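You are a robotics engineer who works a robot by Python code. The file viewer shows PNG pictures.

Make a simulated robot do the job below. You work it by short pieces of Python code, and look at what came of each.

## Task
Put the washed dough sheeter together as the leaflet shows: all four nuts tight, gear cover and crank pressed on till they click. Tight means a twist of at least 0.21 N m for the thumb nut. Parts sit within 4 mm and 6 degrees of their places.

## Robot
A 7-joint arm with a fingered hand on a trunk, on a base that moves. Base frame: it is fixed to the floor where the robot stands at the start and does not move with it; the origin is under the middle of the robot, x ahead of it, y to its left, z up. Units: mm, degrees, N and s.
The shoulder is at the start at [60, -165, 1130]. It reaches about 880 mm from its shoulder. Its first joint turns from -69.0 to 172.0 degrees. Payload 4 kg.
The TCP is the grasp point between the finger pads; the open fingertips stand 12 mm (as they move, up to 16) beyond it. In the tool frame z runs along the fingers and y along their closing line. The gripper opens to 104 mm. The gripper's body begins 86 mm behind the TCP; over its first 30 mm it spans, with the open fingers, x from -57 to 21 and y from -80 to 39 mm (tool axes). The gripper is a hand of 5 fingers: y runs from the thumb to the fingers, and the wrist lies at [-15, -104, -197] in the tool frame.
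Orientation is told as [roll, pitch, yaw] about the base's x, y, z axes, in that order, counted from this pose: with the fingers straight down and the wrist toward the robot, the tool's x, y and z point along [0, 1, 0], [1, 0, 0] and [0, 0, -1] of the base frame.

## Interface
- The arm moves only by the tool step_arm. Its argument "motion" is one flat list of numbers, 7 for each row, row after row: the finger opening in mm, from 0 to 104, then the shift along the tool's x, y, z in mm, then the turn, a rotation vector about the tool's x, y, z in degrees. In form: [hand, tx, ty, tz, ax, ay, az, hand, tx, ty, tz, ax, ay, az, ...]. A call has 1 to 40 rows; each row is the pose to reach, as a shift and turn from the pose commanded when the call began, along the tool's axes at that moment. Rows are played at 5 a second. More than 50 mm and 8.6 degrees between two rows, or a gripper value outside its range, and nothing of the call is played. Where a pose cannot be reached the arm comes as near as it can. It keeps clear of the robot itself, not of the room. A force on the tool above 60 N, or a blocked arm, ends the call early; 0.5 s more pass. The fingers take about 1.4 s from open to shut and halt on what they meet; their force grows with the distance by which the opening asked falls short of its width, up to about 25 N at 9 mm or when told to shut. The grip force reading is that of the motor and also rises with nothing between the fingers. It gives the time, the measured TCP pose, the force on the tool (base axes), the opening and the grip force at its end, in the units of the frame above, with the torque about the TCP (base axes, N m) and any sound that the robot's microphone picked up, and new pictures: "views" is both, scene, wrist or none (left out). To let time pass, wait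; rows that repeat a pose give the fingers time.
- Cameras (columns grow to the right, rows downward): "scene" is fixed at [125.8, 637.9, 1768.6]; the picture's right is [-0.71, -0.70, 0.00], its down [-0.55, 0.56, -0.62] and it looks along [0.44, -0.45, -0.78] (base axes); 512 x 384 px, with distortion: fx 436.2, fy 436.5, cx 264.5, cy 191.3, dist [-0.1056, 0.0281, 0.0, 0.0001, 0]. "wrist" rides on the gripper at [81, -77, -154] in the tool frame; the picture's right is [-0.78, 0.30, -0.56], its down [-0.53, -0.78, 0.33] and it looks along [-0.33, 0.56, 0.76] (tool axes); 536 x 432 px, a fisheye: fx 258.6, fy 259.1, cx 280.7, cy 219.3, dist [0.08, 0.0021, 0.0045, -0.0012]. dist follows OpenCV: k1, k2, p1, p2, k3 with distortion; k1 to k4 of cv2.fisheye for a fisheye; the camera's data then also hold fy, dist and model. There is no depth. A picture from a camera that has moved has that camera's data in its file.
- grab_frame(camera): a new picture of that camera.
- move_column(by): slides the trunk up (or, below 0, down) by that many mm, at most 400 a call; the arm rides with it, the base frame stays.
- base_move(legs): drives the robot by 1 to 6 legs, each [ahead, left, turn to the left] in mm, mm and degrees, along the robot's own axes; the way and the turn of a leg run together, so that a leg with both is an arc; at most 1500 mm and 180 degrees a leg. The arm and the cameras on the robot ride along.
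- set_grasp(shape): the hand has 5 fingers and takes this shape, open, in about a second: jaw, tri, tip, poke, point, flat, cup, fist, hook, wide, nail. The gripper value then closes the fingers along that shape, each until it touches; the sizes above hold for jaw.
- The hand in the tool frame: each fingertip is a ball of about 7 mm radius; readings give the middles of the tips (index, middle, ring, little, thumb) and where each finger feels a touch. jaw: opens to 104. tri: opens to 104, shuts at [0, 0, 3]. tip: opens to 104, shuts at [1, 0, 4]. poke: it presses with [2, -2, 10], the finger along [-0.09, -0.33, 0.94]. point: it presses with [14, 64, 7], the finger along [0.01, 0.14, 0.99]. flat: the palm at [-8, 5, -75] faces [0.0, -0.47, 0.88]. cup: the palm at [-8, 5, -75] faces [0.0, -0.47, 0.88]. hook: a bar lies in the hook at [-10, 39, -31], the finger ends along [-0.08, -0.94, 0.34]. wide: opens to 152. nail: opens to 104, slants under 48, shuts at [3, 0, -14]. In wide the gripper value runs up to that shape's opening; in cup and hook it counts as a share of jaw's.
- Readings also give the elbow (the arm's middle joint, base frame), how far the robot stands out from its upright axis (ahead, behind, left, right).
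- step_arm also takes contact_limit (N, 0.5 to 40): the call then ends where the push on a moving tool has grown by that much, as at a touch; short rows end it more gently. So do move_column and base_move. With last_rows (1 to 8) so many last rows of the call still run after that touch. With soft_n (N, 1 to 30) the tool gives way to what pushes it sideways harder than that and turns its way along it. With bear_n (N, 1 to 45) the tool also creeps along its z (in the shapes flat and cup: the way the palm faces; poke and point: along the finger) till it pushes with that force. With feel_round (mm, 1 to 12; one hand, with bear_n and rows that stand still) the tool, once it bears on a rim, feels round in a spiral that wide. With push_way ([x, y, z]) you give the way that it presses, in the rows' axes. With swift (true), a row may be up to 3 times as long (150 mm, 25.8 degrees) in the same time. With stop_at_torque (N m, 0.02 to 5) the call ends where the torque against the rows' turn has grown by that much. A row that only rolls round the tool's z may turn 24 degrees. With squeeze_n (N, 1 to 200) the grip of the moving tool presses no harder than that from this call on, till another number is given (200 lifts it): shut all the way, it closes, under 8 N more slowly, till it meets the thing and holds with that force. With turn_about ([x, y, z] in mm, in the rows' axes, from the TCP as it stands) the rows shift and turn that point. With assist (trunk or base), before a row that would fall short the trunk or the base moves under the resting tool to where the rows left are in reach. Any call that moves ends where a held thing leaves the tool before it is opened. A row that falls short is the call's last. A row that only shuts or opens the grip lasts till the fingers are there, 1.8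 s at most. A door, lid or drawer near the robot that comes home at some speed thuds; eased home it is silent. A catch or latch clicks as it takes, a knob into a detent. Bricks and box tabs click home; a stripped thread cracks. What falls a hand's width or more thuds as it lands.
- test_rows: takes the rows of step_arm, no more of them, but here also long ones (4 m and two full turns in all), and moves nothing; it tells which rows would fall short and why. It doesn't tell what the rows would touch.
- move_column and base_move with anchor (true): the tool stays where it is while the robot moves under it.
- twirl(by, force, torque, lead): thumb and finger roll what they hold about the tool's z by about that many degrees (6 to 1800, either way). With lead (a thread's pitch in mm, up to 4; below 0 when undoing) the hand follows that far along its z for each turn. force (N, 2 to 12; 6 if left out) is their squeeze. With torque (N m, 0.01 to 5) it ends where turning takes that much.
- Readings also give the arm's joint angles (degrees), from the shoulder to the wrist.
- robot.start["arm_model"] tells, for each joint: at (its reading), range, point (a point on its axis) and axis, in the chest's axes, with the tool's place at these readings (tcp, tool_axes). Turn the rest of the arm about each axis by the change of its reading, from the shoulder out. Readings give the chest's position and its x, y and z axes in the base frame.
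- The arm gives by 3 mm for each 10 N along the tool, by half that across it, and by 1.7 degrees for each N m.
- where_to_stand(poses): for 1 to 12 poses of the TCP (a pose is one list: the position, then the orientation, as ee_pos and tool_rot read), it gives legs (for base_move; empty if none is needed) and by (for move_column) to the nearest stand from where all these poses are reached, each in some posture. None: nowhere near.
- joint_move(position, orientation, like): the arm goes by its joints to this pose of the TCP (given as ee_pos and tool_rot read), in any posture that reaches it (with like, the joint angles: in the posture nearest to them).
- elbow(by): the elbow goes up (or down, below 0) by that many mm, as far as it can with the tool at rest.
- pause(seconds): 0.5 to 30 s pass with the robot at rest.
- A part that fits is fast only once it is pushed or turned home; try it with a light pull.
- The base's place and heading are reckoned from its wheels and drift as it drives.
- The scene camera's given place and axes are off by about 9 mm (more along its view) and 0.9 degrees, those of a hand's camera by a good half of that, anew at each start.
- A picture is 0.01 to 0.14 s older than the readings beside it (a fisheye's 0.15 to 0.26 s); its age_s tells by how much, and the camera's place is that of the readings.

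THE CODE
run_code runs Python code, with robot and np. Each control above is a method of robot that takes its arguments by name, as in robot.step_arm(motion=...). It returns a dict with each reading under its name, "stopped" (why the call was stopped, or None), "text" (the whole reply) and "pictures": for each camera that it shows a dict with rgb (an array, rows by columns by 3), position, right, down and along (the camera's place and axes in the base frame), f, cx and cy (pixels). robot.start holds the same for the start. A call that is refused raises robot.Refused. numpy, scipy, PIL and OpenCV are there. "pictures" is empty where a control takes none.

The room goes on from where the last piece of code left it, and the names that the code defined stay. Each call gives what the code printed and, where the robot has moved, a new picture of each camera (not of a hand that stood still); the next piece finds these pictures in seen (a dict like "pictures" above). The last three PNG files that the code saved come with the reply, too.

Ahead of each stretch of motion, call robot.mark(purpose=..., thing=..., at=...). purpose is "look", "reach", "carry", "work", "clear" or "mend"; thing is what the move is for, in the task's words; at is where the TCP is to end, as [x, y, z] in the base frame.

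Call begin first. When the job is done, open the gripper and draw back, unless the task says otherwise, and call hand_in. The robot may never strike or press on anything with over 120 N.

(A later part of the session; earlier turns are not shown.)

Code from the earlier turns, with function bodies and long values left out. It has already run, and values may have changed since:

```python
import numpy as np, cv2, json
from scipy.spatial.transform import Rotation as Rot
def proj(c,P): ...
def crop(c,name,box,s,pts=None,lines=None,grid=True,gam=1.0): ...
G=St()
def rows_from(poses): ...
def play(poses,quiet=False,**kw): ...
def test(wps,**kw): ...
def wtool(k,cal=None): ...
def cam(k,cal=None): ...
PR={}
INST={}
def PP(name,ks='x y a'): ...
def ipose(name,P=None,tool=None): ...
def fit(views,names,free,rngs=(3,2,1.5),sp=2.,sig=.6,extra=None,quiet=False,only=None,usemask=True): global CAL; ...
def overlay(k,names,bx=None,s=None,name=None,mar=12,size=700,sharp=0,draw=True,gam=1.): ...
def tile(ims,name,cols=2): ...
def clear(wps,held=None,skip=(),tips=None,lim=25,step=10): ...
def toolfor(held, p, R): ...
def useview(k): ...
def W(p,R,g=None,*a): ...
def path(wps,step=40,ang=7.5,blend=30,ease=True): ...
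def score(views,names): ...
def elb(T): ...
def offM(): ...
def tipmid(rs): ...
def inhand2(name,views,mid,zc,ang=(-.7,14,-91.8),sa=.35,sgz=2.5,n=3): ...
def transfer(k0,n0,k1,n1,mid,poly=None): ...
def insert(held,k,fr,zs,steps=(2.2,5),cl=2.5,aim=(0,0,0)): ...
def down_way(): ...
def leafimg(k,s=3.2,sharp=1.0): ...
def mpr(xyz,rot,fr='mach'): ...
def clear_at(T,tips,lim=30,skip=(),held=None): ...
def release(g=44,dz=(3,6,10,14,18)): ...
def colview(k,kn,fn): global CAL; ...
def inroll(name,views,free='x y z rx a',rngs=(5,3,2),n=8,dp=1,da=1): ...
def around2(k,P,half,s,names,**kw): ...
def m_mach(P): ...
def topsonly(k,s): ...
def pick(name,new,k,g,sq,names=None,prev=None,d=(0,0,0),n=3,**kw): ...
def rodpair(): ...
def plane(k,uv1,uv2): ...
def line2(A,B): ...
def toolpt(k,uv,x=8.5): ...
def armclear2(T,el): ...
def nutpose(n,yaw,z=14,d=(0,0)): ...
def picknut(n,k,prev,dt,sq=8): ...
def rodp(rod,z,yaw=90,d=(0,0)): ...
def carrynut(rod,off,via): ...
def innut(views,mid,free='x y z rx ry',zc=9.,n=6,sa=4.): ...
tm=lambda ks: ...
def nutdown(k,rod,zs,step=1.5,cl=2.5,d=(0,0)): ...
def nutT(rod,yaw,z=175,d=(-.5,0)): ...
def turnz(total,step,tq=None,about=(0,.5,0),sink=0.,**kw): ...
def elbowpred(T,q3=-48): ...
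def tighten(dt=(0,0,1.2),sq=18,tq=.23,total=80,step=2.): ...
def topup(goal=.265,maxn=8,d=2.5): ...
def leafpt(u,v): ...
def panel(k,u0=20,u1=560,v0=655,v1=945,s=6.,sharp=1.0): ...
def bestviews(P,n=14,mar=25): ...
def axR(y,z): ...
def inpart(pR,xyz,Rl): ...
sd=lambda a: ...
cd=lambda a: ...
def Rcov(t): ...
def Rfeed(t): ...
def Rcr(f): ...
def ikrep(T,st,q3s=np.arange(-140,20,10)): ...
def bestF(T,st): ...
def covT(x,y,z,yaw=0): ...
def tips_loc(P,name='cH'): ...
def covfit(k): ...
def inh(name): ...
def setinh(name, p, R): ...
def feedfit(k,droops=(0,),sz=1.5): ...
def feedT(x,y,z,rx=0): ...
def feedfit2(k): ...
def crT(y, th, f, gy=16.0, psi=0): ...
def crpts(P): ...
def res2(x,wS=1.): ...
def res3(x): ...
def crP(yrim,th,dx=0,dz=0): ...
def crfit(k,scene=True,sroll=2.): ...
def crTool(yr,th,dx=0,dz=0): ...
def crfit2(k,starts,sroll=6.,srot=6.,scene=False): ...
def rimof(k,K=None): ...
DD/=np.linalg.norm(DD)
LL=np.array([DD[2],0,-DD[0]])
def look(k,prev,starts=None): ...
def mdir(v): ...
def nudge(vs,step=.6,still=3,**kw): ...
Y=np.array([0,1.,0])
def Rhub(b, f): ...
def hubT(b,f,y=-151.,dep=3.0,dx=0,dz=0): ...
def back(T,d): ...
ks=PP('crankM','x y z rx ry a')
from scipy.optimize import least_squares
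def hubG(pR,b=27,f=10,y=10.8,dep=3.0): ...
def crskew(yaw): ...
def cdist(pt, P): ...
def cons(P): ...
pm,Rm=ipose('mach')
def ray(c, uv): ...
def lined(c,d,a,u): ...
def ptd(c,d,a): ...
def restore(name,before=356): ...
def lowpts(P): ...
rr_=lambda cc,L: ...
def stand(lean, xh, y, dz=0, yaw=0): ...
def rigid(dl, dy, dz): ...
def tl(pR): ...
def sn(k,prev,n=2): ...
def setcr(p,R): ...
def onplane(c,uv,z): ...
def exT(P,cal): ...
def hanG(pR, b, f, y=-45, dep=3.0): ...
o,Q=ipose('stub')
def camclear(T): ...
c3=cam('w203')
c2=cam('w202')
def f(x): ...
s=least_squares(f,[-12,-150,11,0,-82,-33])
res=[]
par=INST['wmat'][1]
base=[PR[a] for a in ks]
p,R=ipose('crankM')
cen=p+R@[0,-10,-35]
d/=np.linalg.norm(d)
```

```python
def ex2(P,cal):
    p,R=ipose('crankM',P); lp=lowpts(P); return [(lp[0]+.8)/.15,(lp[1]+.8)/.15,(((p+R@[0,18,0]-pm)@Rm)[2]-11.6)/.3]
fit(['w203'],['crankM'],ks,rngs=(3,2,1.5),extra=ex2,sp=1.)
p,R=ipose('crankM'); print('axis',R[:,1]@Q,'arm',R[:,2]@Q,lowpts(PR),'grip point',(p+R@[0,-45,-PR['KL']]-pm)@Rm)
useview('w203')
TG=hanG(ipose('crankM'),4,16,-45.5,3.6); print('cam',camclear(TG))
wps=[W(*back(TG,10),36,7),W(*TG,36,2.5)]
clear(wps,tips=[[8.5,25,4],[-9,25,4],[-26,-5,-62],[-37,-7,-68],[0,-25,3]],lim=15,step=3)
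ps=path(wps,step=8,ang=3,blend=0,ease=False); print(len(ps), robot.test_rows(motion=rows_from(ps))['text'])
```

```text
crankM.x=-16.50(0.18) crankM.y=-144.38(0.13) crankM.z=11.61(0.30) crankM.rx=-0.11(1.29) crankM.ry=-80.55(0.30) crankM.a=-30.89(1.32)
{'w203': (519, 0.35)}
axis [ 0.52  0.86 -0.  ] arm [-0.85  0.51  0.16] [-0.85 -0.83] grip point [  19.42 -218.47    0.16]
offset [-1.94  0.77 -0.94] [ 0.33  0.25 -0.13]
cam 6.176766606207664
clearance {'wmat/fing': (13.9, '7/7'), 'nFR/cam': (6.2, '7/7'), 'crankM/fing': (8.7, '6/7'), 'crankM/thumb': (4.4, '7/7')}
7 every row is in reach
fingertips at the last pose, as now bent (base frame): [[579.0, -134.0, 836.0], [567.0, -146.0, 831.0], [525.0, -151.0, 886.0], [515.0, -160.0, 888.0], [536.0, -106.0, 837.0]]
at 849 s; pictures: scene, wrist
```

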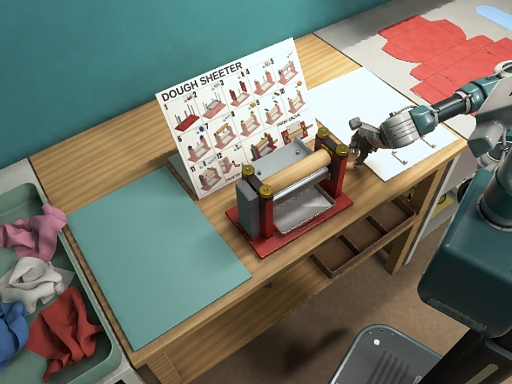

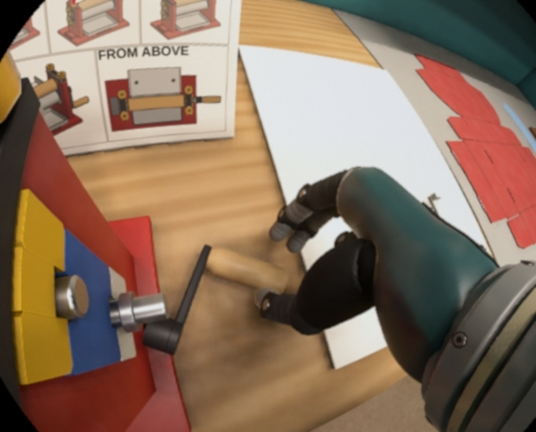

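```python
TG=hanG(ipose('crankM'),4,17.5,-45.5,3.4); print('cam',camclear(TG))
wps=[W(*back(TG,10),36,7),W(*TG,36,2.5)]
ps=path(wps,step=8,ang=3,blend=0,ease=False)
robot.mark(purpose='mend',thing='crank',at=[float(v) for v in wps[-1][0]])
r=play(ps+[ps[-1]]*2,contact_limit=2.5); print(r.get('touch'))
sn('w204','w203',3)
fit(['w203','w204'],['crankM'],ks,rngs=(3,2,1.5),extra=lambda P,cal:[x/5 for x in ex2(P,cal)],sp=1.)
p,R=ipose('crankM'); tp,tR=wtool('w204'); print(lowpts(PR),'handle in tool',((p+R@[0,-45.5,-PR['KL']]-tp)@tR).round(1),'axis',R[:,1]@tR,'tips z',((tp+np.array(r['fingertips'])[[0,1,4]]@tR.T-pm)@Rm)[:,2].round(1))
tile([overlay('w204',['crankM'],s=6,gam=.7)],'a.png',1)
```

```text
cam 9.46130093032319
time_s:851.0 | ee_pos:[553.9, -124.7, 839.3] | tool_rot:[17.6, 3.8, -42.1] | ft_force:[0.8, 0.1, 0.1] | torque:[-0.03, 0.0, 0.01] | finger_gap:36.3 | grip_force:0.1 | joint angles:[63.6, 83.5, -86.0, 139.9, 33.0, -78.8, 124.6]   {'mean force': [0.07, 0.16, -0.01], "joints allow a turn about the tool's z of": [60.0, -70.0]}
None
w204 [-2.45  0.39 -0.88  0.19  0.2   0.31] [5.24, 4.12, 3.8]
crankM.x=-15.82(0.08) crankM.y=-144.92(0.14) crankM.z=12.24(0.68) crankM.rx=-2.33(1.72) crankM.ry=-77.99(0.53) crankM.a=-28.37(1.69)
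{'w203': (550, 0.3), 'w204': (636, 0.32)}
[-3.23 -2.78] handle in tool [0.5 1.1 6.1] axis [ 0.95 -0.    0.31] tips z [ 0.4 -4.5  2.7]
at 851 s; pictures: scene, wrist, a.png
```

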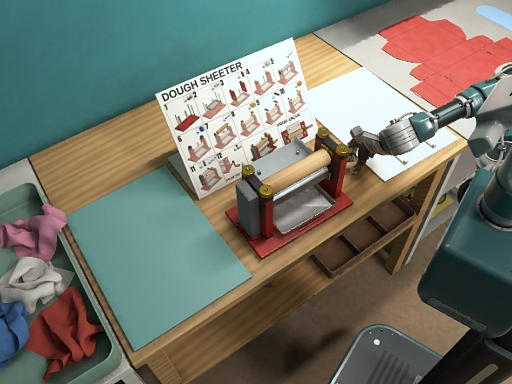

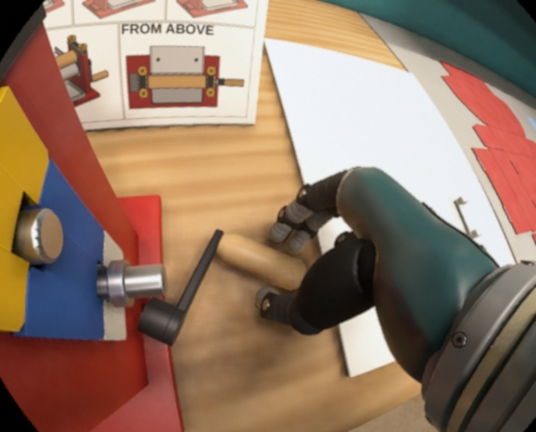

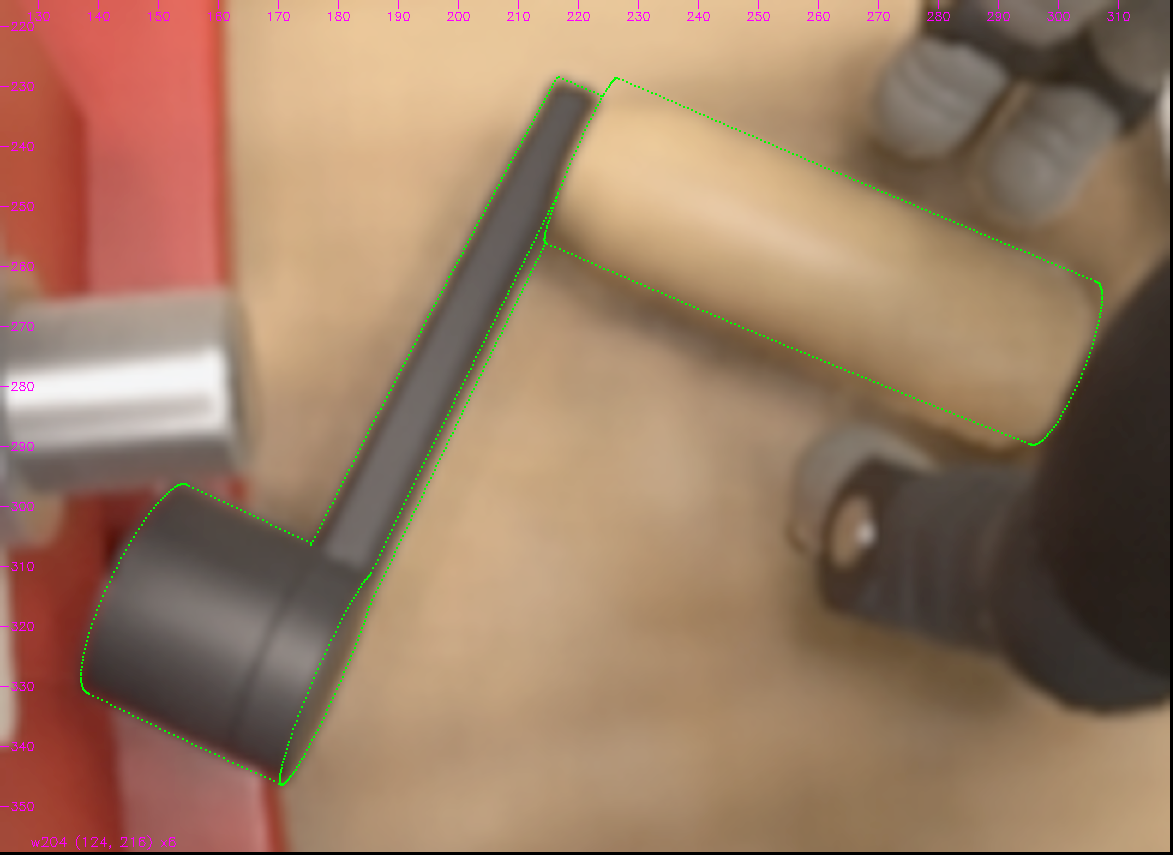

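```python
p0=G.p.copy(); dv=G.R@[0,0.8,3.2]
robot.mark(purpose='mend',thing='crank',at=[float(v) for v in p0+dv])
r=play([(p0+dv*t,G.R,36) for t in (.33,.67,1,1,1)],contact_limit=2.); print(r.get('touch'),r.get('mean force'))
sn('w205','w204',2)
fit(['w203','w204','w205'],['crankM'],ks,rngs=(2,1.5),sp=1.)
p,R=ipose('crankM'); tp,tR=wtool('w205'); print(lowpts(PR),'handle in tool',((p+R@[0,-45.5,-PR['KL']]-tp)@tR).round(1),'axis',R[:,1]@tR,'tips z',((tp+np.array(r['fingertips'])[[0,1,4]]@tR.T-pm)@Rm)[:,2].round(1))
```

```text
time_s:852.6 | ee_pos:[555.9, -122.7, 837.4] | tool_rot:[17.6, 3.8, -42.1] | ft_force:[0.1, 0.7, 0.6] | torque:[0.0, 0.03, 0.0] | finger_gap:35.9 | grip_force:0.0 | joint angles:[63.4, 83.1, -86.0, 139.4, 32.8, -78.6, 124.6] | STOP: stopped in row 5: the force on the tool changed by as much as was asked; the commanded pose now lies on the row's line, as far along as the tool got {'mean force': [0.64, -0.16, 1.99], 'touch': [None, [-11.9, 23.7, 12.0], None, None, None], "joints allow a turn about the tool's z of": [70.0, -70.0], 'stopped in row 5': "the force on the tool changed by as much as was asked; the commanded pose now lies on the row's line, as far along as the tool got"}
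[None, [-11.9, 23.7, 12.0], None, None, None] [0.64, -0.16, 1.99]
w205 [-3.   -0.57 -0.33  0.29  0.35  0.22] [4.84, 4.26]
crankM.x=-15.75(0.07) crankM.y=-144.80(0.13) crankM.z=11.62(0.70) crankM.rx=-2.37(1.51) crankM.ry=-77.86(0.50) crankM.a=-28.25(1.47)
{'w203': (556, 0.25), 'w204': (589, 0.26), 'w205': (649, 0.63)}
[-4.   -3.53] handle in tool [-0.5  0.3  5.3] axis [ 0.95 -0.01  0.31] tips z [-1.  -5.4  1.5]
at 853 s; pictures: scene, wrist
```

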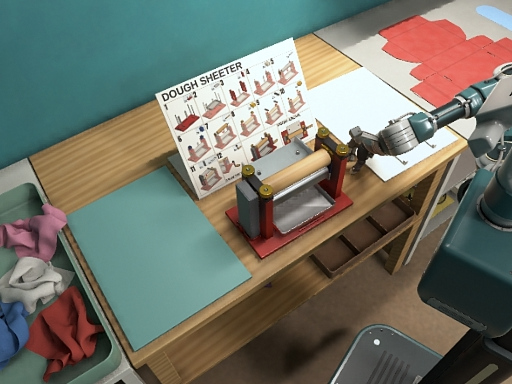

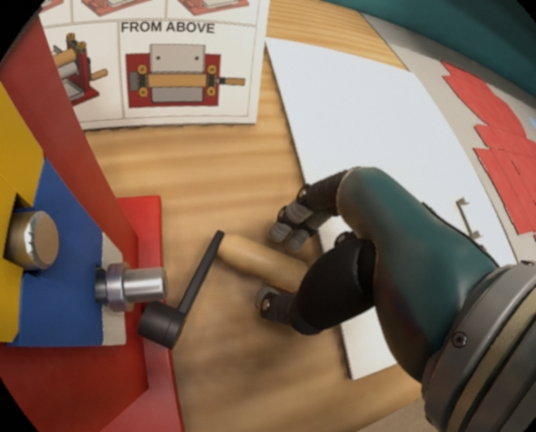

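```python
TZ=13.5
p0=G.p.copy(); p1=p0+np.array([0,0,-1.4])+G.R@[0,.2,0]
robot.mark(purpose='mend',thing='crank',at=[float(v) for v in p1])
r=play([(p0,G.R,21),(p0*.6+p1*.4,G.R,21),(p1,G.R,21),(p1,G.R,9),(p1,G.R,9)],squeeze_n=8); print([r['fingertips'][i] for i in (0,1,4)])
r=play([(p1,G.R,9)]*3,squeeze_n=19); print([r['fingertips'][i] for i in (0,1,4)])
sn('w206','w205',2)
fit(['w206'],['crankM'],ks,rngs=(3,2,1.5),extra=lambda P,cal:list(lowpts(P)/1.5),sp=1.)
p,R=ipose('crankM'); tp,tR=wtool('w206'); print(lowpts(PR),'handle in tool',((p+R@[0,-45.5,-PR['KL']]-tp)@tR).round(1),'axis',R[:,1]@tR)
tile([overlay('w206',['crankM'],s=6,gam=.7)],'a.png',1)
```

```text
time_s:854.7 | ee_pos:[556.6, -123.5, 835.3] | tool_rot:[17.6, 3.7, -42.1] | ft_force:[-0.2, 0.1, 3.6] | torque:[-0.01, 0.01, 0.01] | finger_gap:21.1 | grip_force:7.8 | joint angles:[63.3, 83.1, -86.0, 139.2, 32.5, -78.3, 124.6]   {'mean force': [-0.12, 0.21, 2.75], 'touch': [[7.9, 10.3, 3.7], [-8.9, 11.6, 4.4], None, None, [-0.5, -13.3, 3.1]], "joints allow a turn about the tool's z of": [70.0, -70.0]}
[[9.5, 14.3, 3.8], [-8.5, 15.3, 4.3], [0.4, -18.8, 2.0]]
time_s:855.7 | ee_pos:[555.3, -122.6, 837.5] | tool_rot:[17.7, 3.5, -42.1] | ft_force:[1.4, 0.3, 4.4] | torque:[-0.01, -0.05, 0.03] | finger_gap:17.5 | grip_force:19.4 | joint angles:[63.3, 83.2, -86.0, 139.3, 32.4, -78.3, 124.7]   {'mean force': [0.0, 0.29, 3.81], 'touch': [[8.7, 11.2, 5.0], [-9.9, 10.8, 3.9], None, None, [0.4, -12.7, 3.1]], "joints allow a turn about the tool's z of": [70.0, -70.0]}
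[[9.5, 14.3, 3.8], [-9.9, 15.3, 4.4], [-0.5, -18.2, 2.5]]
w206 [-1.54 -0.46 -1.55  0.28  0.25  0.27] [5.26, 4.39]
crankM.x=-15.08(0.09) crankM.y=-145.48(0.18) crankM.z=13.67(0.95) crankM.rx=-0.97(1.87) crankM.ry=-76.14(0.67) crankM.a=-29.49(1.84)
{'w206': (583, 0.22)}
[-0.79 -0.57] handle in tool [-0.7 -0.5  4.3] axis [ 0.95 -0.01  0.31]
at 856 s; pictures: scene, wrist, a.png
```

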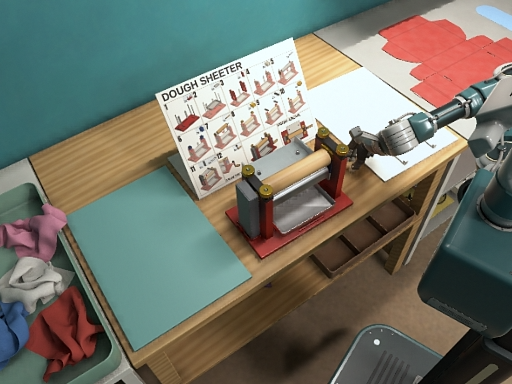

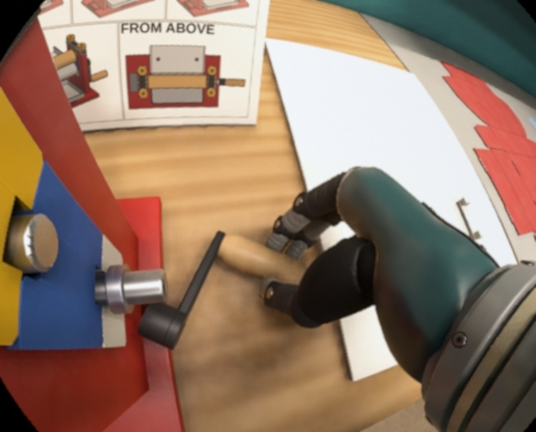

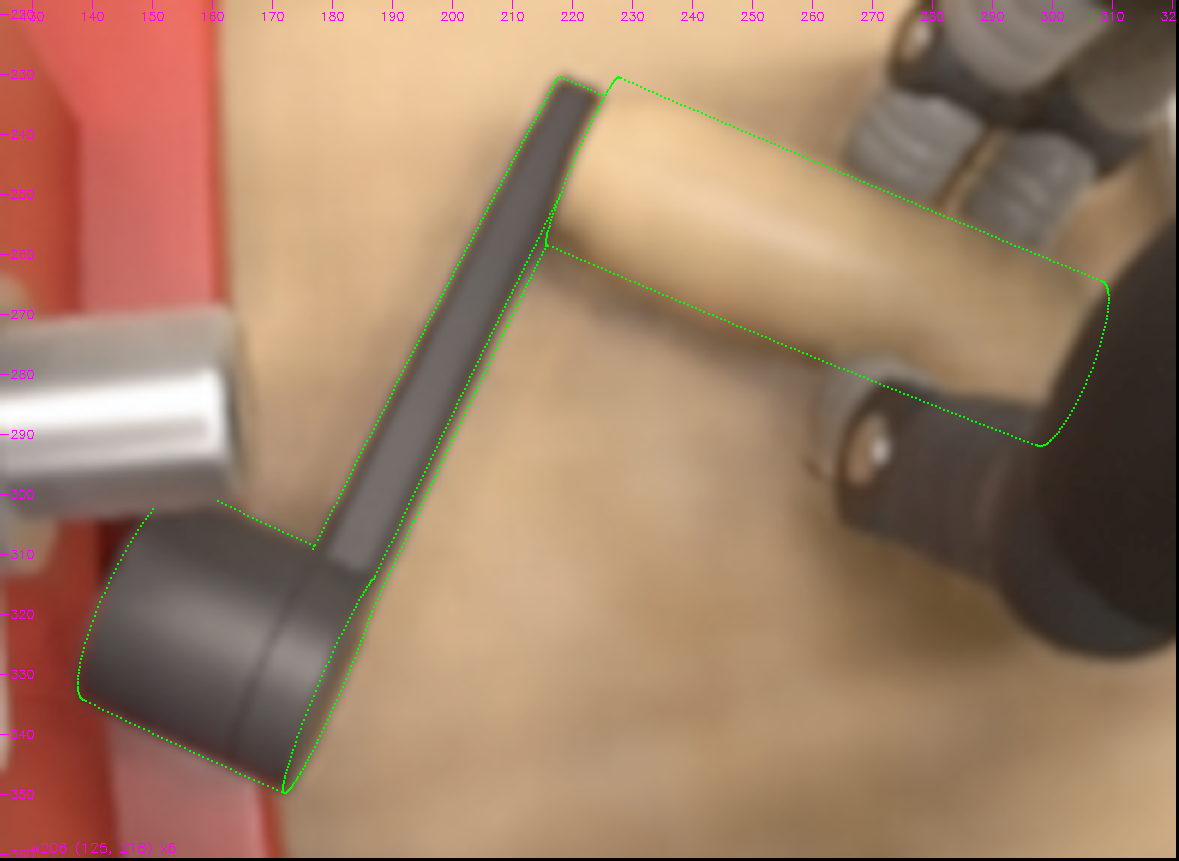

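```python
fit(['w206'],['crankM'],ks,rngs=(2,1.5),extra=lambda P,cal:list(lowpts(P)/.7)+[(((ipose('crankM',P)[0]-pm)@Rm)[2]-12)/.7],sp=1.)
p,R=ipose('crankM'); tp,tR=wtool('w206')
pk,Rk=(p-tp)@tR,tR.T@R; setinh('kH',pk,Rk); PINK=np.array([-0.3,-1.,3.8]); pinK=(PINK-pk)@Rk; print(pinK,Rk.round(2))
G.scene=[n for n in G.scene if n!='crankM']+['kH']
G.off=(np.array([-2.4,0.4,-0.9]),Rot.from_rotvec(np.radians([.3,.25,-.05])).as_matrix())
tipsK=[[9,15,4],[-9,15.5,4.3],[-26,-5,-62],[-37,-7,-68],[0,-17.5,2.7]]
w1=(G.p+mdir([0,-7,9]),G.R,9,7)
Tm=toolfor('kH',*mpr((-5,-182,55),(0,-65,-12)))
w2=W(*Tm,9,20); w3=W(*crTool(-154.5,40),9,12)
wps=[w1,w2,w3]
clear(wps,held='kH',tips=tipsK,lim=20,step=4); test(wps)
test([w3,W(*crTool(-133,40)),W(*crTool(-133,55)),W(*crTool(-133,68))])
```

```text
crankM.x=-15.10(0.09) crankM.y=-145.27(0.13) crankM.z=12.56(0.57) crankM.rx=-1.69(1.80) crankM.ry=-77.09(0.48) crankM.a=-28.94(1.79)
{'w206': (576, 0.24)}
[  0.4  -45.25 -69.33] [[ 0.31  0.95  0.04]
 [ 0.16 -0.   -0.99]
 [-0.94  0.31 -0.15]]
clearance {'mach/held': (6.5, '1/16'), 'wmat/fing': (16.3, '3/16'), 'wmat/held': (14.3, '4/16'), 'frR/held': (3.3, '1/16'), 'whR/held': (18.7, '4/16'), 'steelM/held': (7.1, '15/16'), 'nFR/cam': (14.3, '1/16')}
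every row is in reach
fingertips at the last pose, as now bent (base frame): [[605.0, -127.0, 864.0], [599.0, -145.0, 859.0], [606.0, -182.0, 922.0], [603.0, -194.0, 924.0], [575.0, -130.0, 880.0]]
every row is in reach
fingertips at the last pose, as now bent (base frame): [[579.0, -100.0, 838.0], [570.0, -117.0, 835.0], [605.0, -160.0, 883.0], [602.0, -172.0, 886.0], [559.0, -105.0, 865.0]]
at 856 s; pictures: scene, wrist
```

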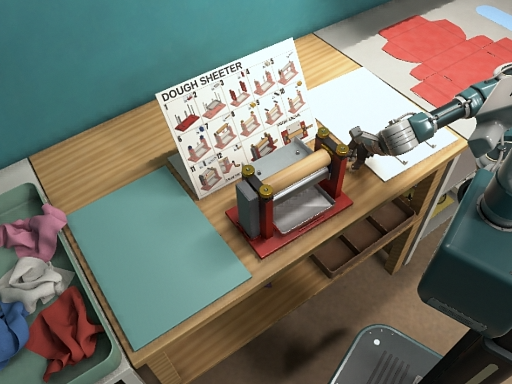

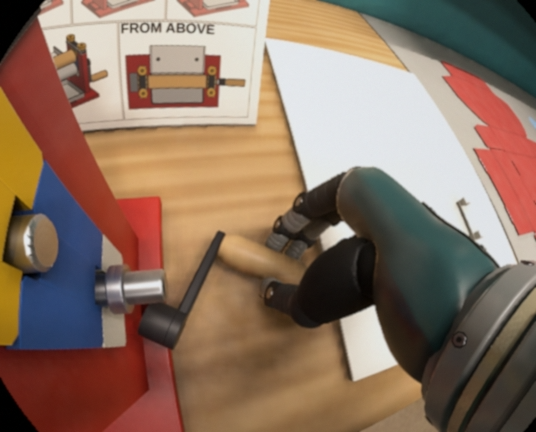

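```python
robot.mark(purpose='carry',thing='crank',at=[float(v) for v in w3[0]])
ps=path(wps,step=20,ang=6,blend=10,ease=True); print(len(ps))
r=play(ps+[ps[-1]]*2); print([r['fingertips'][i] for i in (0,1,4)])
sn('w207','w206',3)
crfit2('w207',[(0,0,0),(0,3,0),(0,-3,0),(0,0,3),(0,0,-3)],sroll=3.,srot=3.)
def report(k):
    global DD,LL
    v=(cam(k)['position']-(o+Q@[0,-15,0]))@Q; DD=np.array([v[0],0,v[2]]); DD/=np.linalg.norm(DD); LL=np.array([DD[2],0,-DD[0]])
    x,a=rimof(k); p,R=ipose('kH',PR,wtool(k))
    print('rim lat %.2f dep %.2f y %.2f | axis lat %.1f dep %.1f | theta %.1f'%(x@LL,x@DD,x[1],np.degrees(a@LL),np.degrees(a@DD),np.degrees(np.arctan2((R[:,2]@Q)[2],-(R[:,2]@Q)[0]))),'LL',LL.round(2))
    tile([around2(k,o+Q@[0,-20,0],45,7,['kH','stub']),around2(k,o+Q@[0,-20,0],45,7,['kH','stub'],draw=False,gam=.7)],'a.png',2)
report('w207')
```

```text
10
time_s:858.8 | ee_pos:[591.7, -133.3, 871.9] | tool_rot:[17.6, 30.6, -11.4] | ft_force:[0.2, -0.3, -0.9] | torque:[-0.02, -0.02, 0.0] | finger_gap:16.6 | grip_force:19.2 | joint angles:[71.1, 80.8, -76.2, 110.5, 88.4, -70.9, 60.0]   {'mean force': [-0.03, 0.33, -0.8], 'touch': [[7.7, 10.5, 6.0], [-10.4, 11.2, 4.4], None, None, [-1.2, -13.2, 4.3]], "joints allow a turn about the tool's z of": [150.0, -150.0]}
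[[8.2, 15.3, 3.9], [-10.4, 16.0, 4.0], [0.0, -16.8, 3.1]]
w207 [-2.93  0.17  0.16  0.21  0.2   0.21] [5.24, 4.09, 3.52]
(0, 0, 0) 5.38 grip [0.6 0.3 0.5] [-0.9 -0.6  1.9] rim [ -1.95 -21.61  -5.48] axis [-0.01  1.   -0.04]
(0, 3, 0) 5.38 grip [0.6 0.3 0.5] [-0.9 -0.6  1.9] rim [ -1.95 -21.6   -5.48] axis [-0.01  1.   -0.04]
(0, -3, 0) 5.38 grip [0.6 0.3 0.5] [-0.9 -0.6  1.9] rim [ -1.95 -21.61  -5.49] axis [-0.01  1.   -0.04]
(0, 0, 3) 5.38 grip [0.6 0.3 0.5] [-0.9 -0.6  1.9] rim [ -1.95 -21.61  -5.48] axis [-0.01  1.   -0.04]
(0, 0, -3) 5.38 grip [0.6 0.3 0.5] [-0.9 -0.6  1.9] rim [ -1.96 -21.61  -5.49] axis [-0.01  1.   -0.04]
rim lat 0.85 dep -5.76 y -21.61 | axis lat 0.4 dep -2.2 | theta 39.1 LL [ 0.88  0.   -0.47]
at 859 s; pictures: scene, wrist, a.png
```

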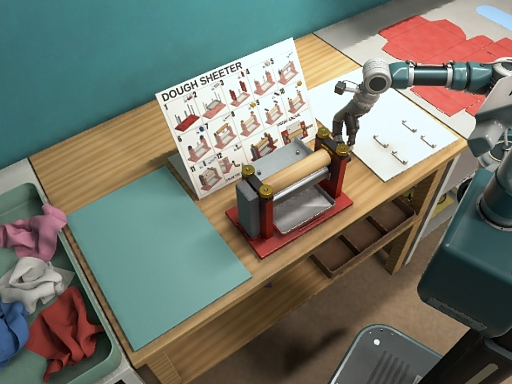

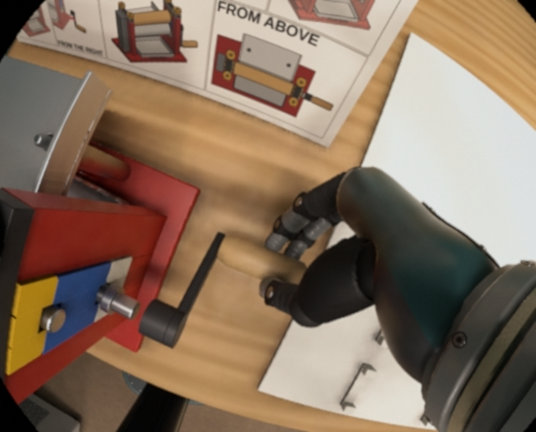

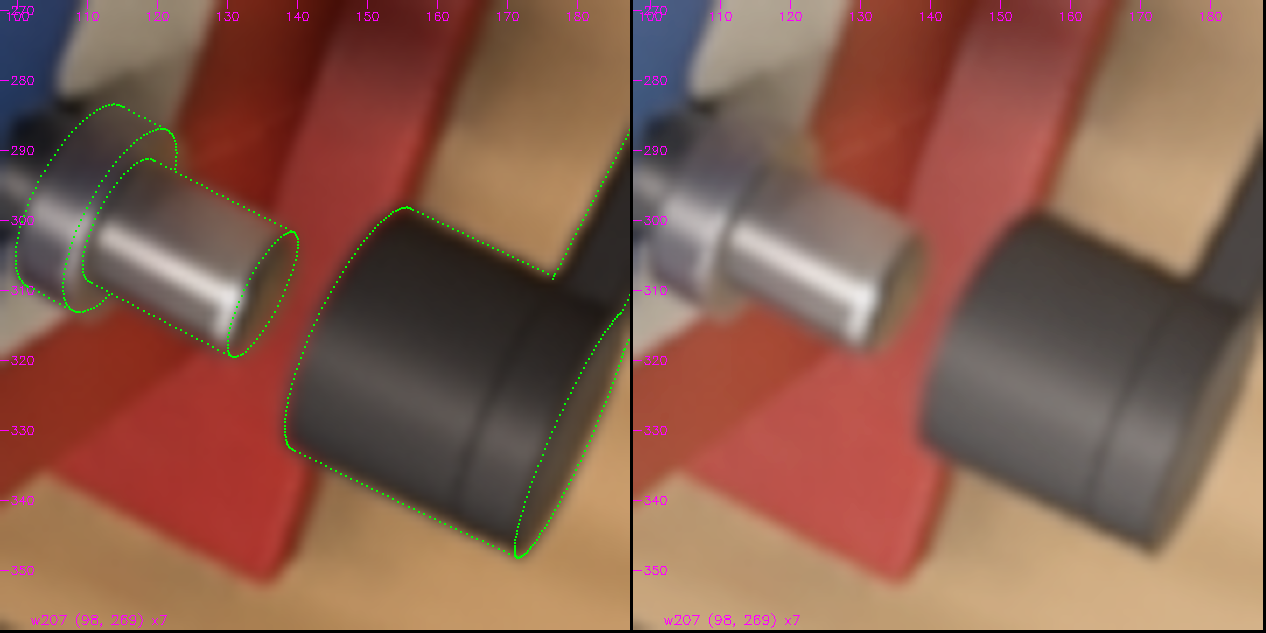

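```python
useview('w207')
K207=inh('kH'); YS=PR['stub.y']
w=W(*crTool(YS-17.6,40,-.2,-.3))
robot.mark(purpose='carry',thing='crank',at=[float(v) for v in w[0]])
ps=path([w],step=3,ang=2,blend=0,ease=False); r=play(ps+[ps[-1]]*3); print([r['fingertips'][i] for i in (0,1,4)])
sn('w208','w207',3)
crfit2('w208',[(-1,-.6,2),(-1,2,2),(-1,-3,2)],sroll=3.,srot=3.)
report('w208')
```

```text
offset [-2.9  -0.13 -2.27] [0.13 0.07 0.16]
time_s:859.9 | ee_pos:[593.3, -129.8, 873.3] | tool_rot:[20.2, 31.4, -10.9] | ft_force:[0.3, -0.5, -2.0] | torque:[-0.02, -0.01, 0.0] | finger_gap:16.5 | grip_force:18.3 | joint angles:[70.6, 81.0, -76.0, 109.8, 90.5, -69.4, 59.7]   {'mean force': [0.16, 0.34, -0.63], 'touch': [[8.0, 11.1, 5.6], [-10.0, 11.1, 3.6], None, None, [-1.1, -12.6, 3.4]], "joints allow a turn about the tool's z of": [150.0, -150.0]}
[[8.2, 15.3, 3.9], [-10.4, 16.0, 4.0], [0.0, -16.8, 3.1]]
w208 [-2.67 -0.17 -0.32  0.21  0.12  0.11] [5.29, 5.08, 3.35]
(-1, -0.6, 2) 5.3 grip [0.6 0.2 0.5] [-0.9 -0.6  2. ] rim [  0.73 -17.85  -0.98] axis [0. 1. 0.]
(-1, 2, 2) 5.3 grip [0.6 0.2 0.5] [-0.9 -0.5  2. ] rim [  0.72 -17.85  -1.01] axis [ 0.  1. -0.]
(-1, -3, 2) 5.3 grip [0.6 0.2 0.5] [-0.9 -0.6  2. ] rim [  0.73 -17.85  -0.97] axis [0. 1. 0.]
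rim lat 1.11 dep -0.50 y -17.85 | axis lat 0.0 dep 0.0 | theta 40.0 LL [ 0.88  0.   -0.48]
at 860 s; pictures: scene, wrist, a.png
```

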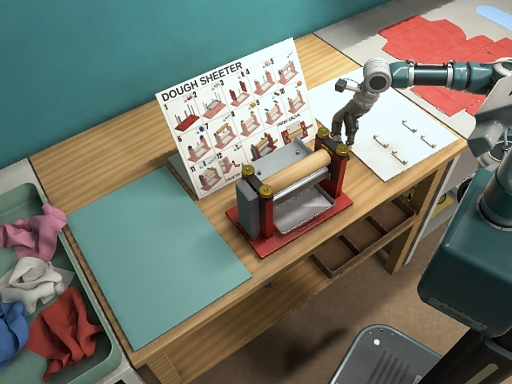

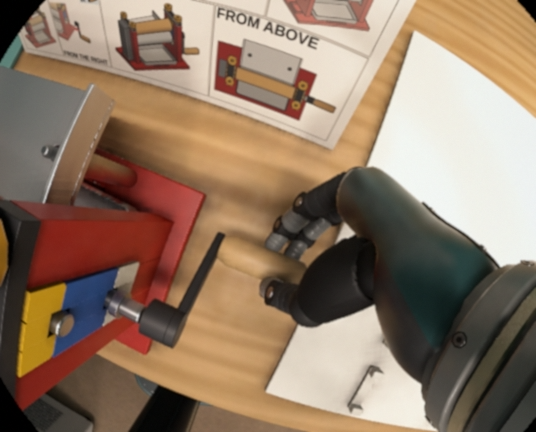

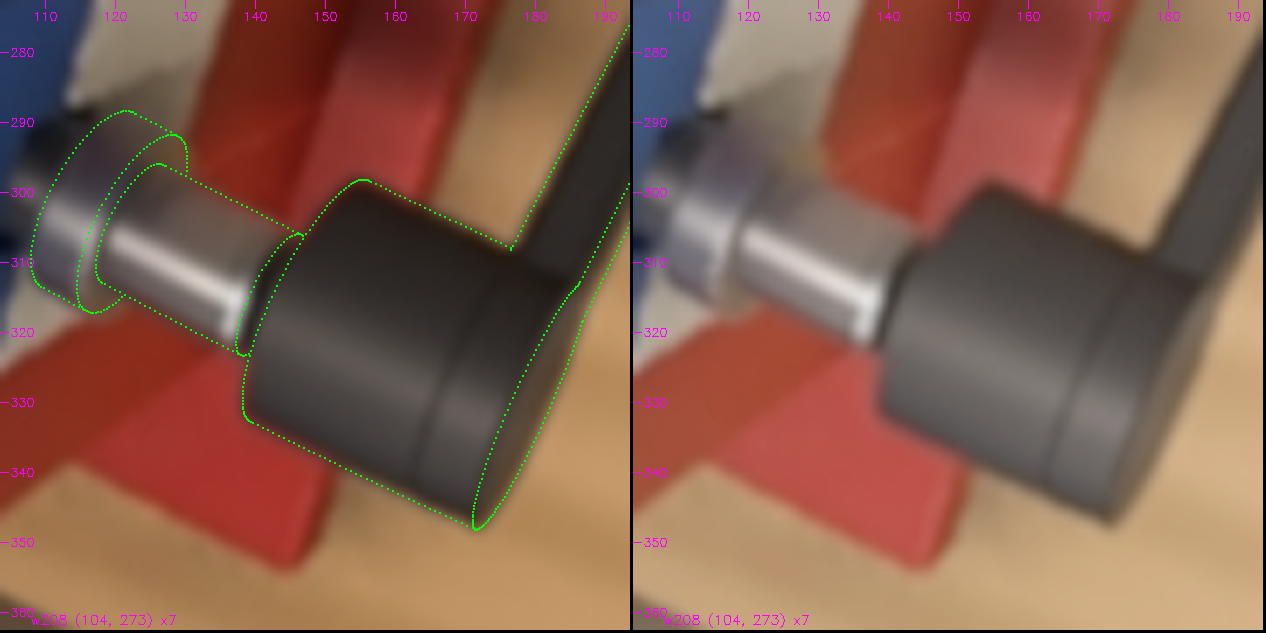

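```python
K208=inh('kH')
vs=[-0.6*LL+0.6*DD+1.5*Y,6.0*Y]
robot.mark(purpose='carry',thing='crank',at=[float(v) for v in G.p+mdir(sum(vs))])
r=nudge(vs,step=1.3,still=3)
sn('w209','w208',2)
crfit2('w209',[(-1,-.6,2),(1.5,-.6,2),(3,-.6,2)],sroll=3.,srot=4.)
report('w209'); xu,_=rimof('w209',K208); print('unpivoted',xu@LL,xu@DD,xu[1])
```

```text
time_s:862.0 | ee_pos:[594.2, -122.9, 876.2] | tool_rot:[20.2, 31.4, -10.9] | ft_force:[0.0, 0.7, -1.4] | torque:[0.0, 0.0, 0.02] | finger_gap:16.4 | grip_force:19.6 | joint angles:[70.7, 80.2, -75.8, 110.1, 90.0, -69.7, 60.9]   {'mean force': [-0.3, -0.09, -0.66], 'touch': [[8.8, 10.4, 5.3], [-10.4, 10.7, 3.9], None, None, [-1.4, -12.8, 4.0]], "joints allow a turn about the tool's z of": [140.0, -150.0]}
w209 [-2.38 -0.23 -2.27  0.24  0.14  0.18] [5.15, 4.93]
(-1, -0.6, 2) 5.26 grip [0.7 0.4 0.4] [ 0.1 -1.1  2.4] rim [ -1.36 -11.98  -0.75] axis [-0.02  1.    0.01]
(1.5, -0.6, 2) 5.26 grip [0.7 0.4 0.4] [ 0.1 -1.1  2.4] rim [ -1.36 -11.98  -0.75] axis [-0.02  1.    0.01]
(3, -0.6, 2) 5.26 grip [0.8 0.4 0.4] [ 0.2 -0.8  2.4] rim [ -1.23 -12.06  -0.51] axis [-0.02  1.    0.01]
rim lat -0.84 dep -1.04 y -12.06 | axis lat -1.1 dep -0.1 | theta 39.7 LL [ 0.88  0.   -0.48]
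unpivoted 0.5174560858188354 -0.2676459410627941 -10.679757724752637
at 862 s; pictures: scene, wrist, a.png
```

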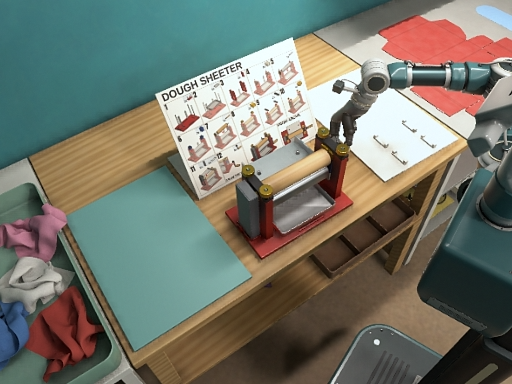

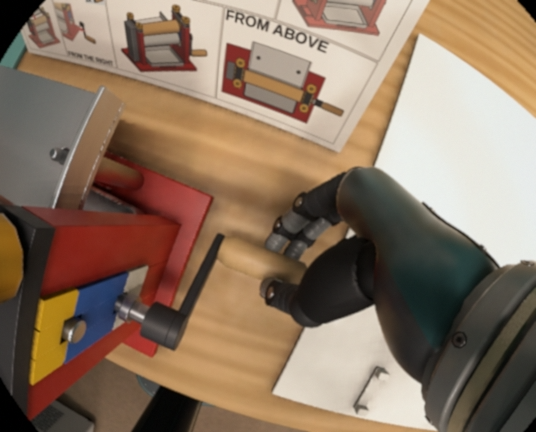

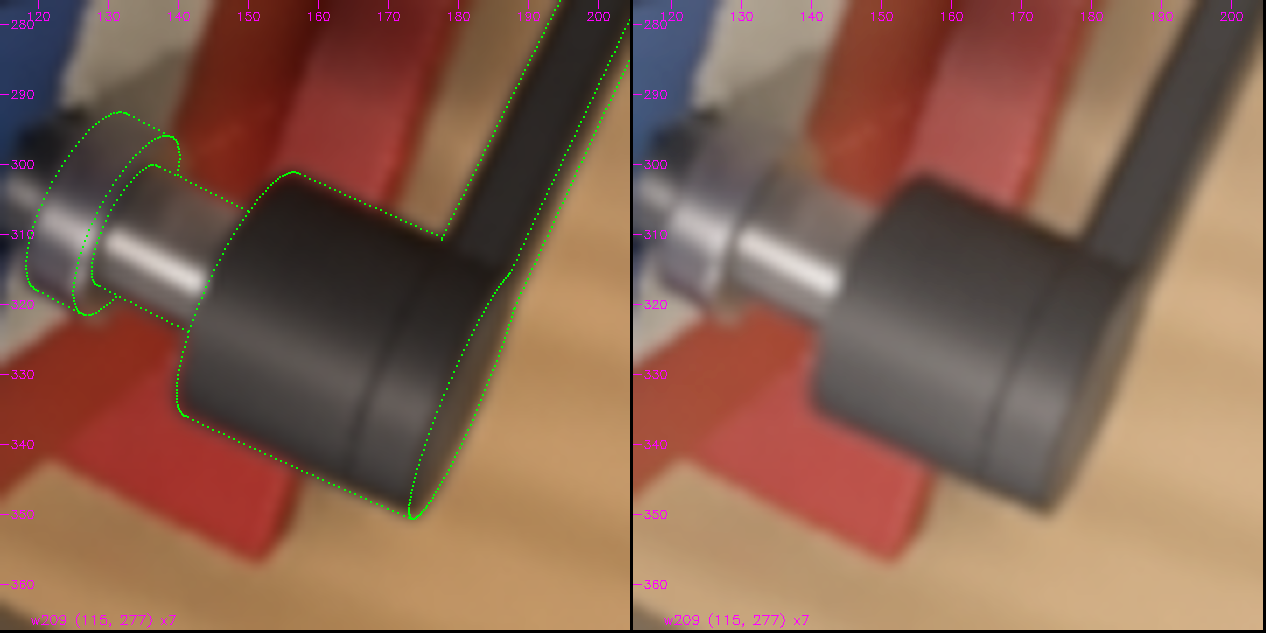

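```python
vs=[10.5*Y+0.2*DD]
robot.mark(purpose='carry',thing='crank',at=[float(v) for v in G.p+mdir(sum(vs))])
r=nudge(vs,step=1.8,still=3,contact_limit=3.5); print(r.get('heard'))
sn('w210','w209',2)
crfit2('w210',[(-1,-.6,2),(1.5,-.6,2),(4,-.6,2)],sroll=3.,srot=4.)
fit(['w210'],['stub'],['stub.y'],rngs=(3,2),sp=1.); o,Q=ipose('stub')
report('w210'); xu,_=rimof('w210',K208); print('unpivoted',xu@LL,xu@DD,xu[1])
```

```text
time_s:864.5 | ee_pos:[597.4, -111.4, 874.3] | tool_rot:[20.2, 31.4, -11.0] | ft_force:[1.3, -1.7, -1.0] | torque:[-0.05, -0.04, -0.04] | finger_gap:16.4 | grip_force:18.5 | joint angles:[70.8, 78.8, -75.6, 110.5, 89.1, -70.1, 62.8]   {'mean force': [0.27, -1.53, -1.14], 'touch': [[7.9, 10.1, 5.5], [-10.7, 11.1, 4.4], None, None, [-1.1, -12.6, 3.7]], "joints allow a turn about the tool's z of": [150.0, -150.0]}
None
w210 [-2.63 -0.7  -1.34  0.42  0.06  0.2 ] [5.08, 4.34]
(-1, -0.6, 2) 4.99 grip [0.7 0.6 0.4] [ 0.1 -1.1  2.3] rim [-1.16 -2.02 -0.72] axis [-0.02  1.    0.01]
(1.5, -0.6, 2) 5.0 grip [0.7 0.6 0.4] [ 0.1 -1.   2.2] rim [-1.13 -2.03 -0.67] axis [-0.01  1.    0.01]
(4, -0.6, 2) 4.95 grip [ 2.4  0.4 -0.5] [1.  4.5 1.2] rim [ 1.38 -3.11  5.43] axis [-0.02  1.    0.04]
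stub.y=-133.02(0.21)
{'w210': (113, 0.54)}
rim lat -0.67 dep -1.13 y -1.95 | axis lat -1.1 dep 0.1 | theta 39.4 LL [ 0.88  0.   -0.48]
unpivoted 0.6762085465683412 -0.40594253585645745 -0.4337680415808746
at 865 s; pictures: scene, wrist, a.png
```

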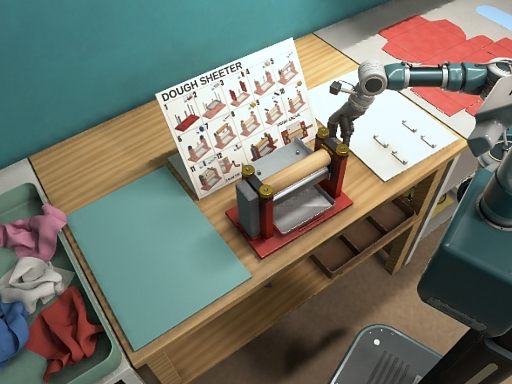

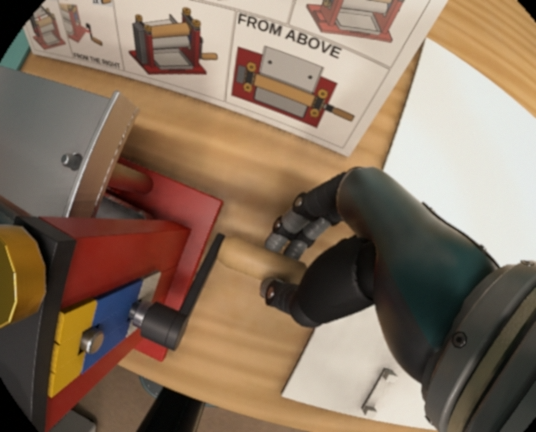

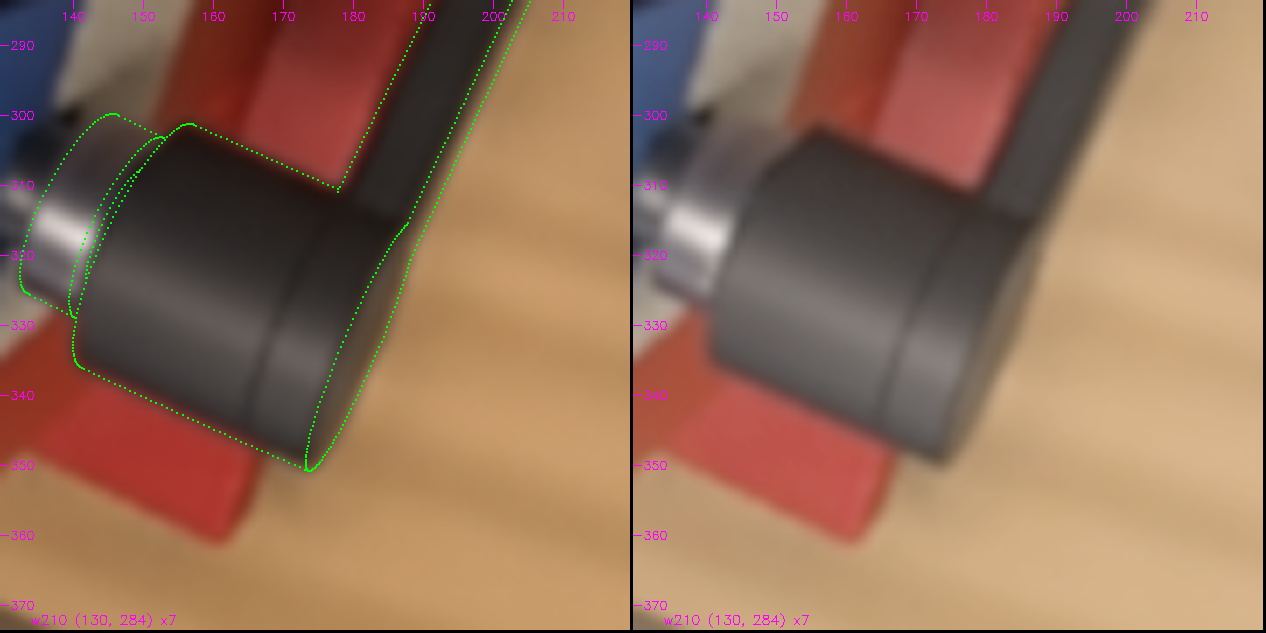

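```python
AD=np.array([cd(39.5),0,-sd(39.5)]); SV=-0.685*AD+0.73*Y
P_PRE=G.p.copy(); print(sd(30),cd(60))
vs=[8*SV+1.5*Y]
robot.mark(purpose='work',thing='crank',at=[float(v) for v in G.p+mdir(sum(vs))])
r=nudge(vs,step=0.9,still=2,contact_limit=11); print(r.get('heard'),r.get('mean force'),[r['fingertips'][i] for i in (0,1,4)])
print('travel',((G.p-P_PRE)@mdir(Y)).round(2),((G.p-P_PRE)@mdir(-AD)).round(2))
sn('w211','w210',2)
crfit2('w211',[(-1,-.6,2),(1.5,-.6,2),(-3,-.6,2)],sroll=3.,srot=4.)
fit(['w211'],['stub'],['stub.y'],rngs=(3,2),sp=1.); o,Q=ipose('stub')
report('w211'); xu,_=rimof('w211',K208); print('unpivoted',xu@LL,xu@DD,xu[1])
```

```text
0.49999999999999994 0.5000000000000001
time_s:867.5 | ee_pos:[594.8, -110.5, 876.4] | tool_rot:[19.4, 31.2, -11.8] | ft_force:[2.0, -5.6, -3.3] | torque:[0.0, -0.06, -0.04] | finger_gap:17.0 | grip_force:18.7 | joint angles:[70.9, 78.6, -75.4, 111.3, 88.1, -70.8, 64.3] | STOP: stopped in row 12: the force on the tool changed by as much as was asked; the commanded pose now lies on the row's line, as far along as the tool got {'touch': [[7.9, 11.1, 6.3], [-8.7, 12.2, 4.2], None, None, [-0.4, -12.0, 4.1]], "joints allow a turn about the tool's z of": [150.0, -150.0], 'heard': 'snap', 'stopped in row 12': "the force on the tool changed by as much as was asked; the commanded pose now lies on the row's line, as far along as the tool got"}
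snap None [[8.4, 15.1, 4.3], [-8.3, 15.5, 4.1], [-1.5, -16.6, 1.4]]
travel 0.17 0.49
w211 [-1.7   0.45 -1.58  0.29 -0.06  0.13] [5.07, 4.55]
(-1, -0.6, 2) 5.08 grip [0.7 0.9 1.3] [-0.1 -0.9  1.6] rim [-0.55  0.82 -0.71] axis [0. 1. 0.]
(1.5, -0.6, 2) 5.09 grip [4.  0.4 1.7] [0.3 2.8 1.7] rim [-0.21  0.66  0.32] axis [-0.01  1.    0.01]
(-3, -0.6, 2) 3.52 grip [-2.4  1.4 -1.8] [-3.2  2.1  5.1] rim [1.51 4.02 0.93] axis [ 0.    1.   -0.08]
stub.y=-131.49(0.20)
{'w211': (47, 0.53)}
rim lat -0.33 dep 0.19 y -0.87 | axis lat -0.5 dep 0.3 | theta 42.9 LL [ 0.88  0.   -0.47]
unpivoted -0.14910506629203618 -0.8436654247439361 0.7760182706086901
at 867 s; pictures: scene, wrist, a.png
```

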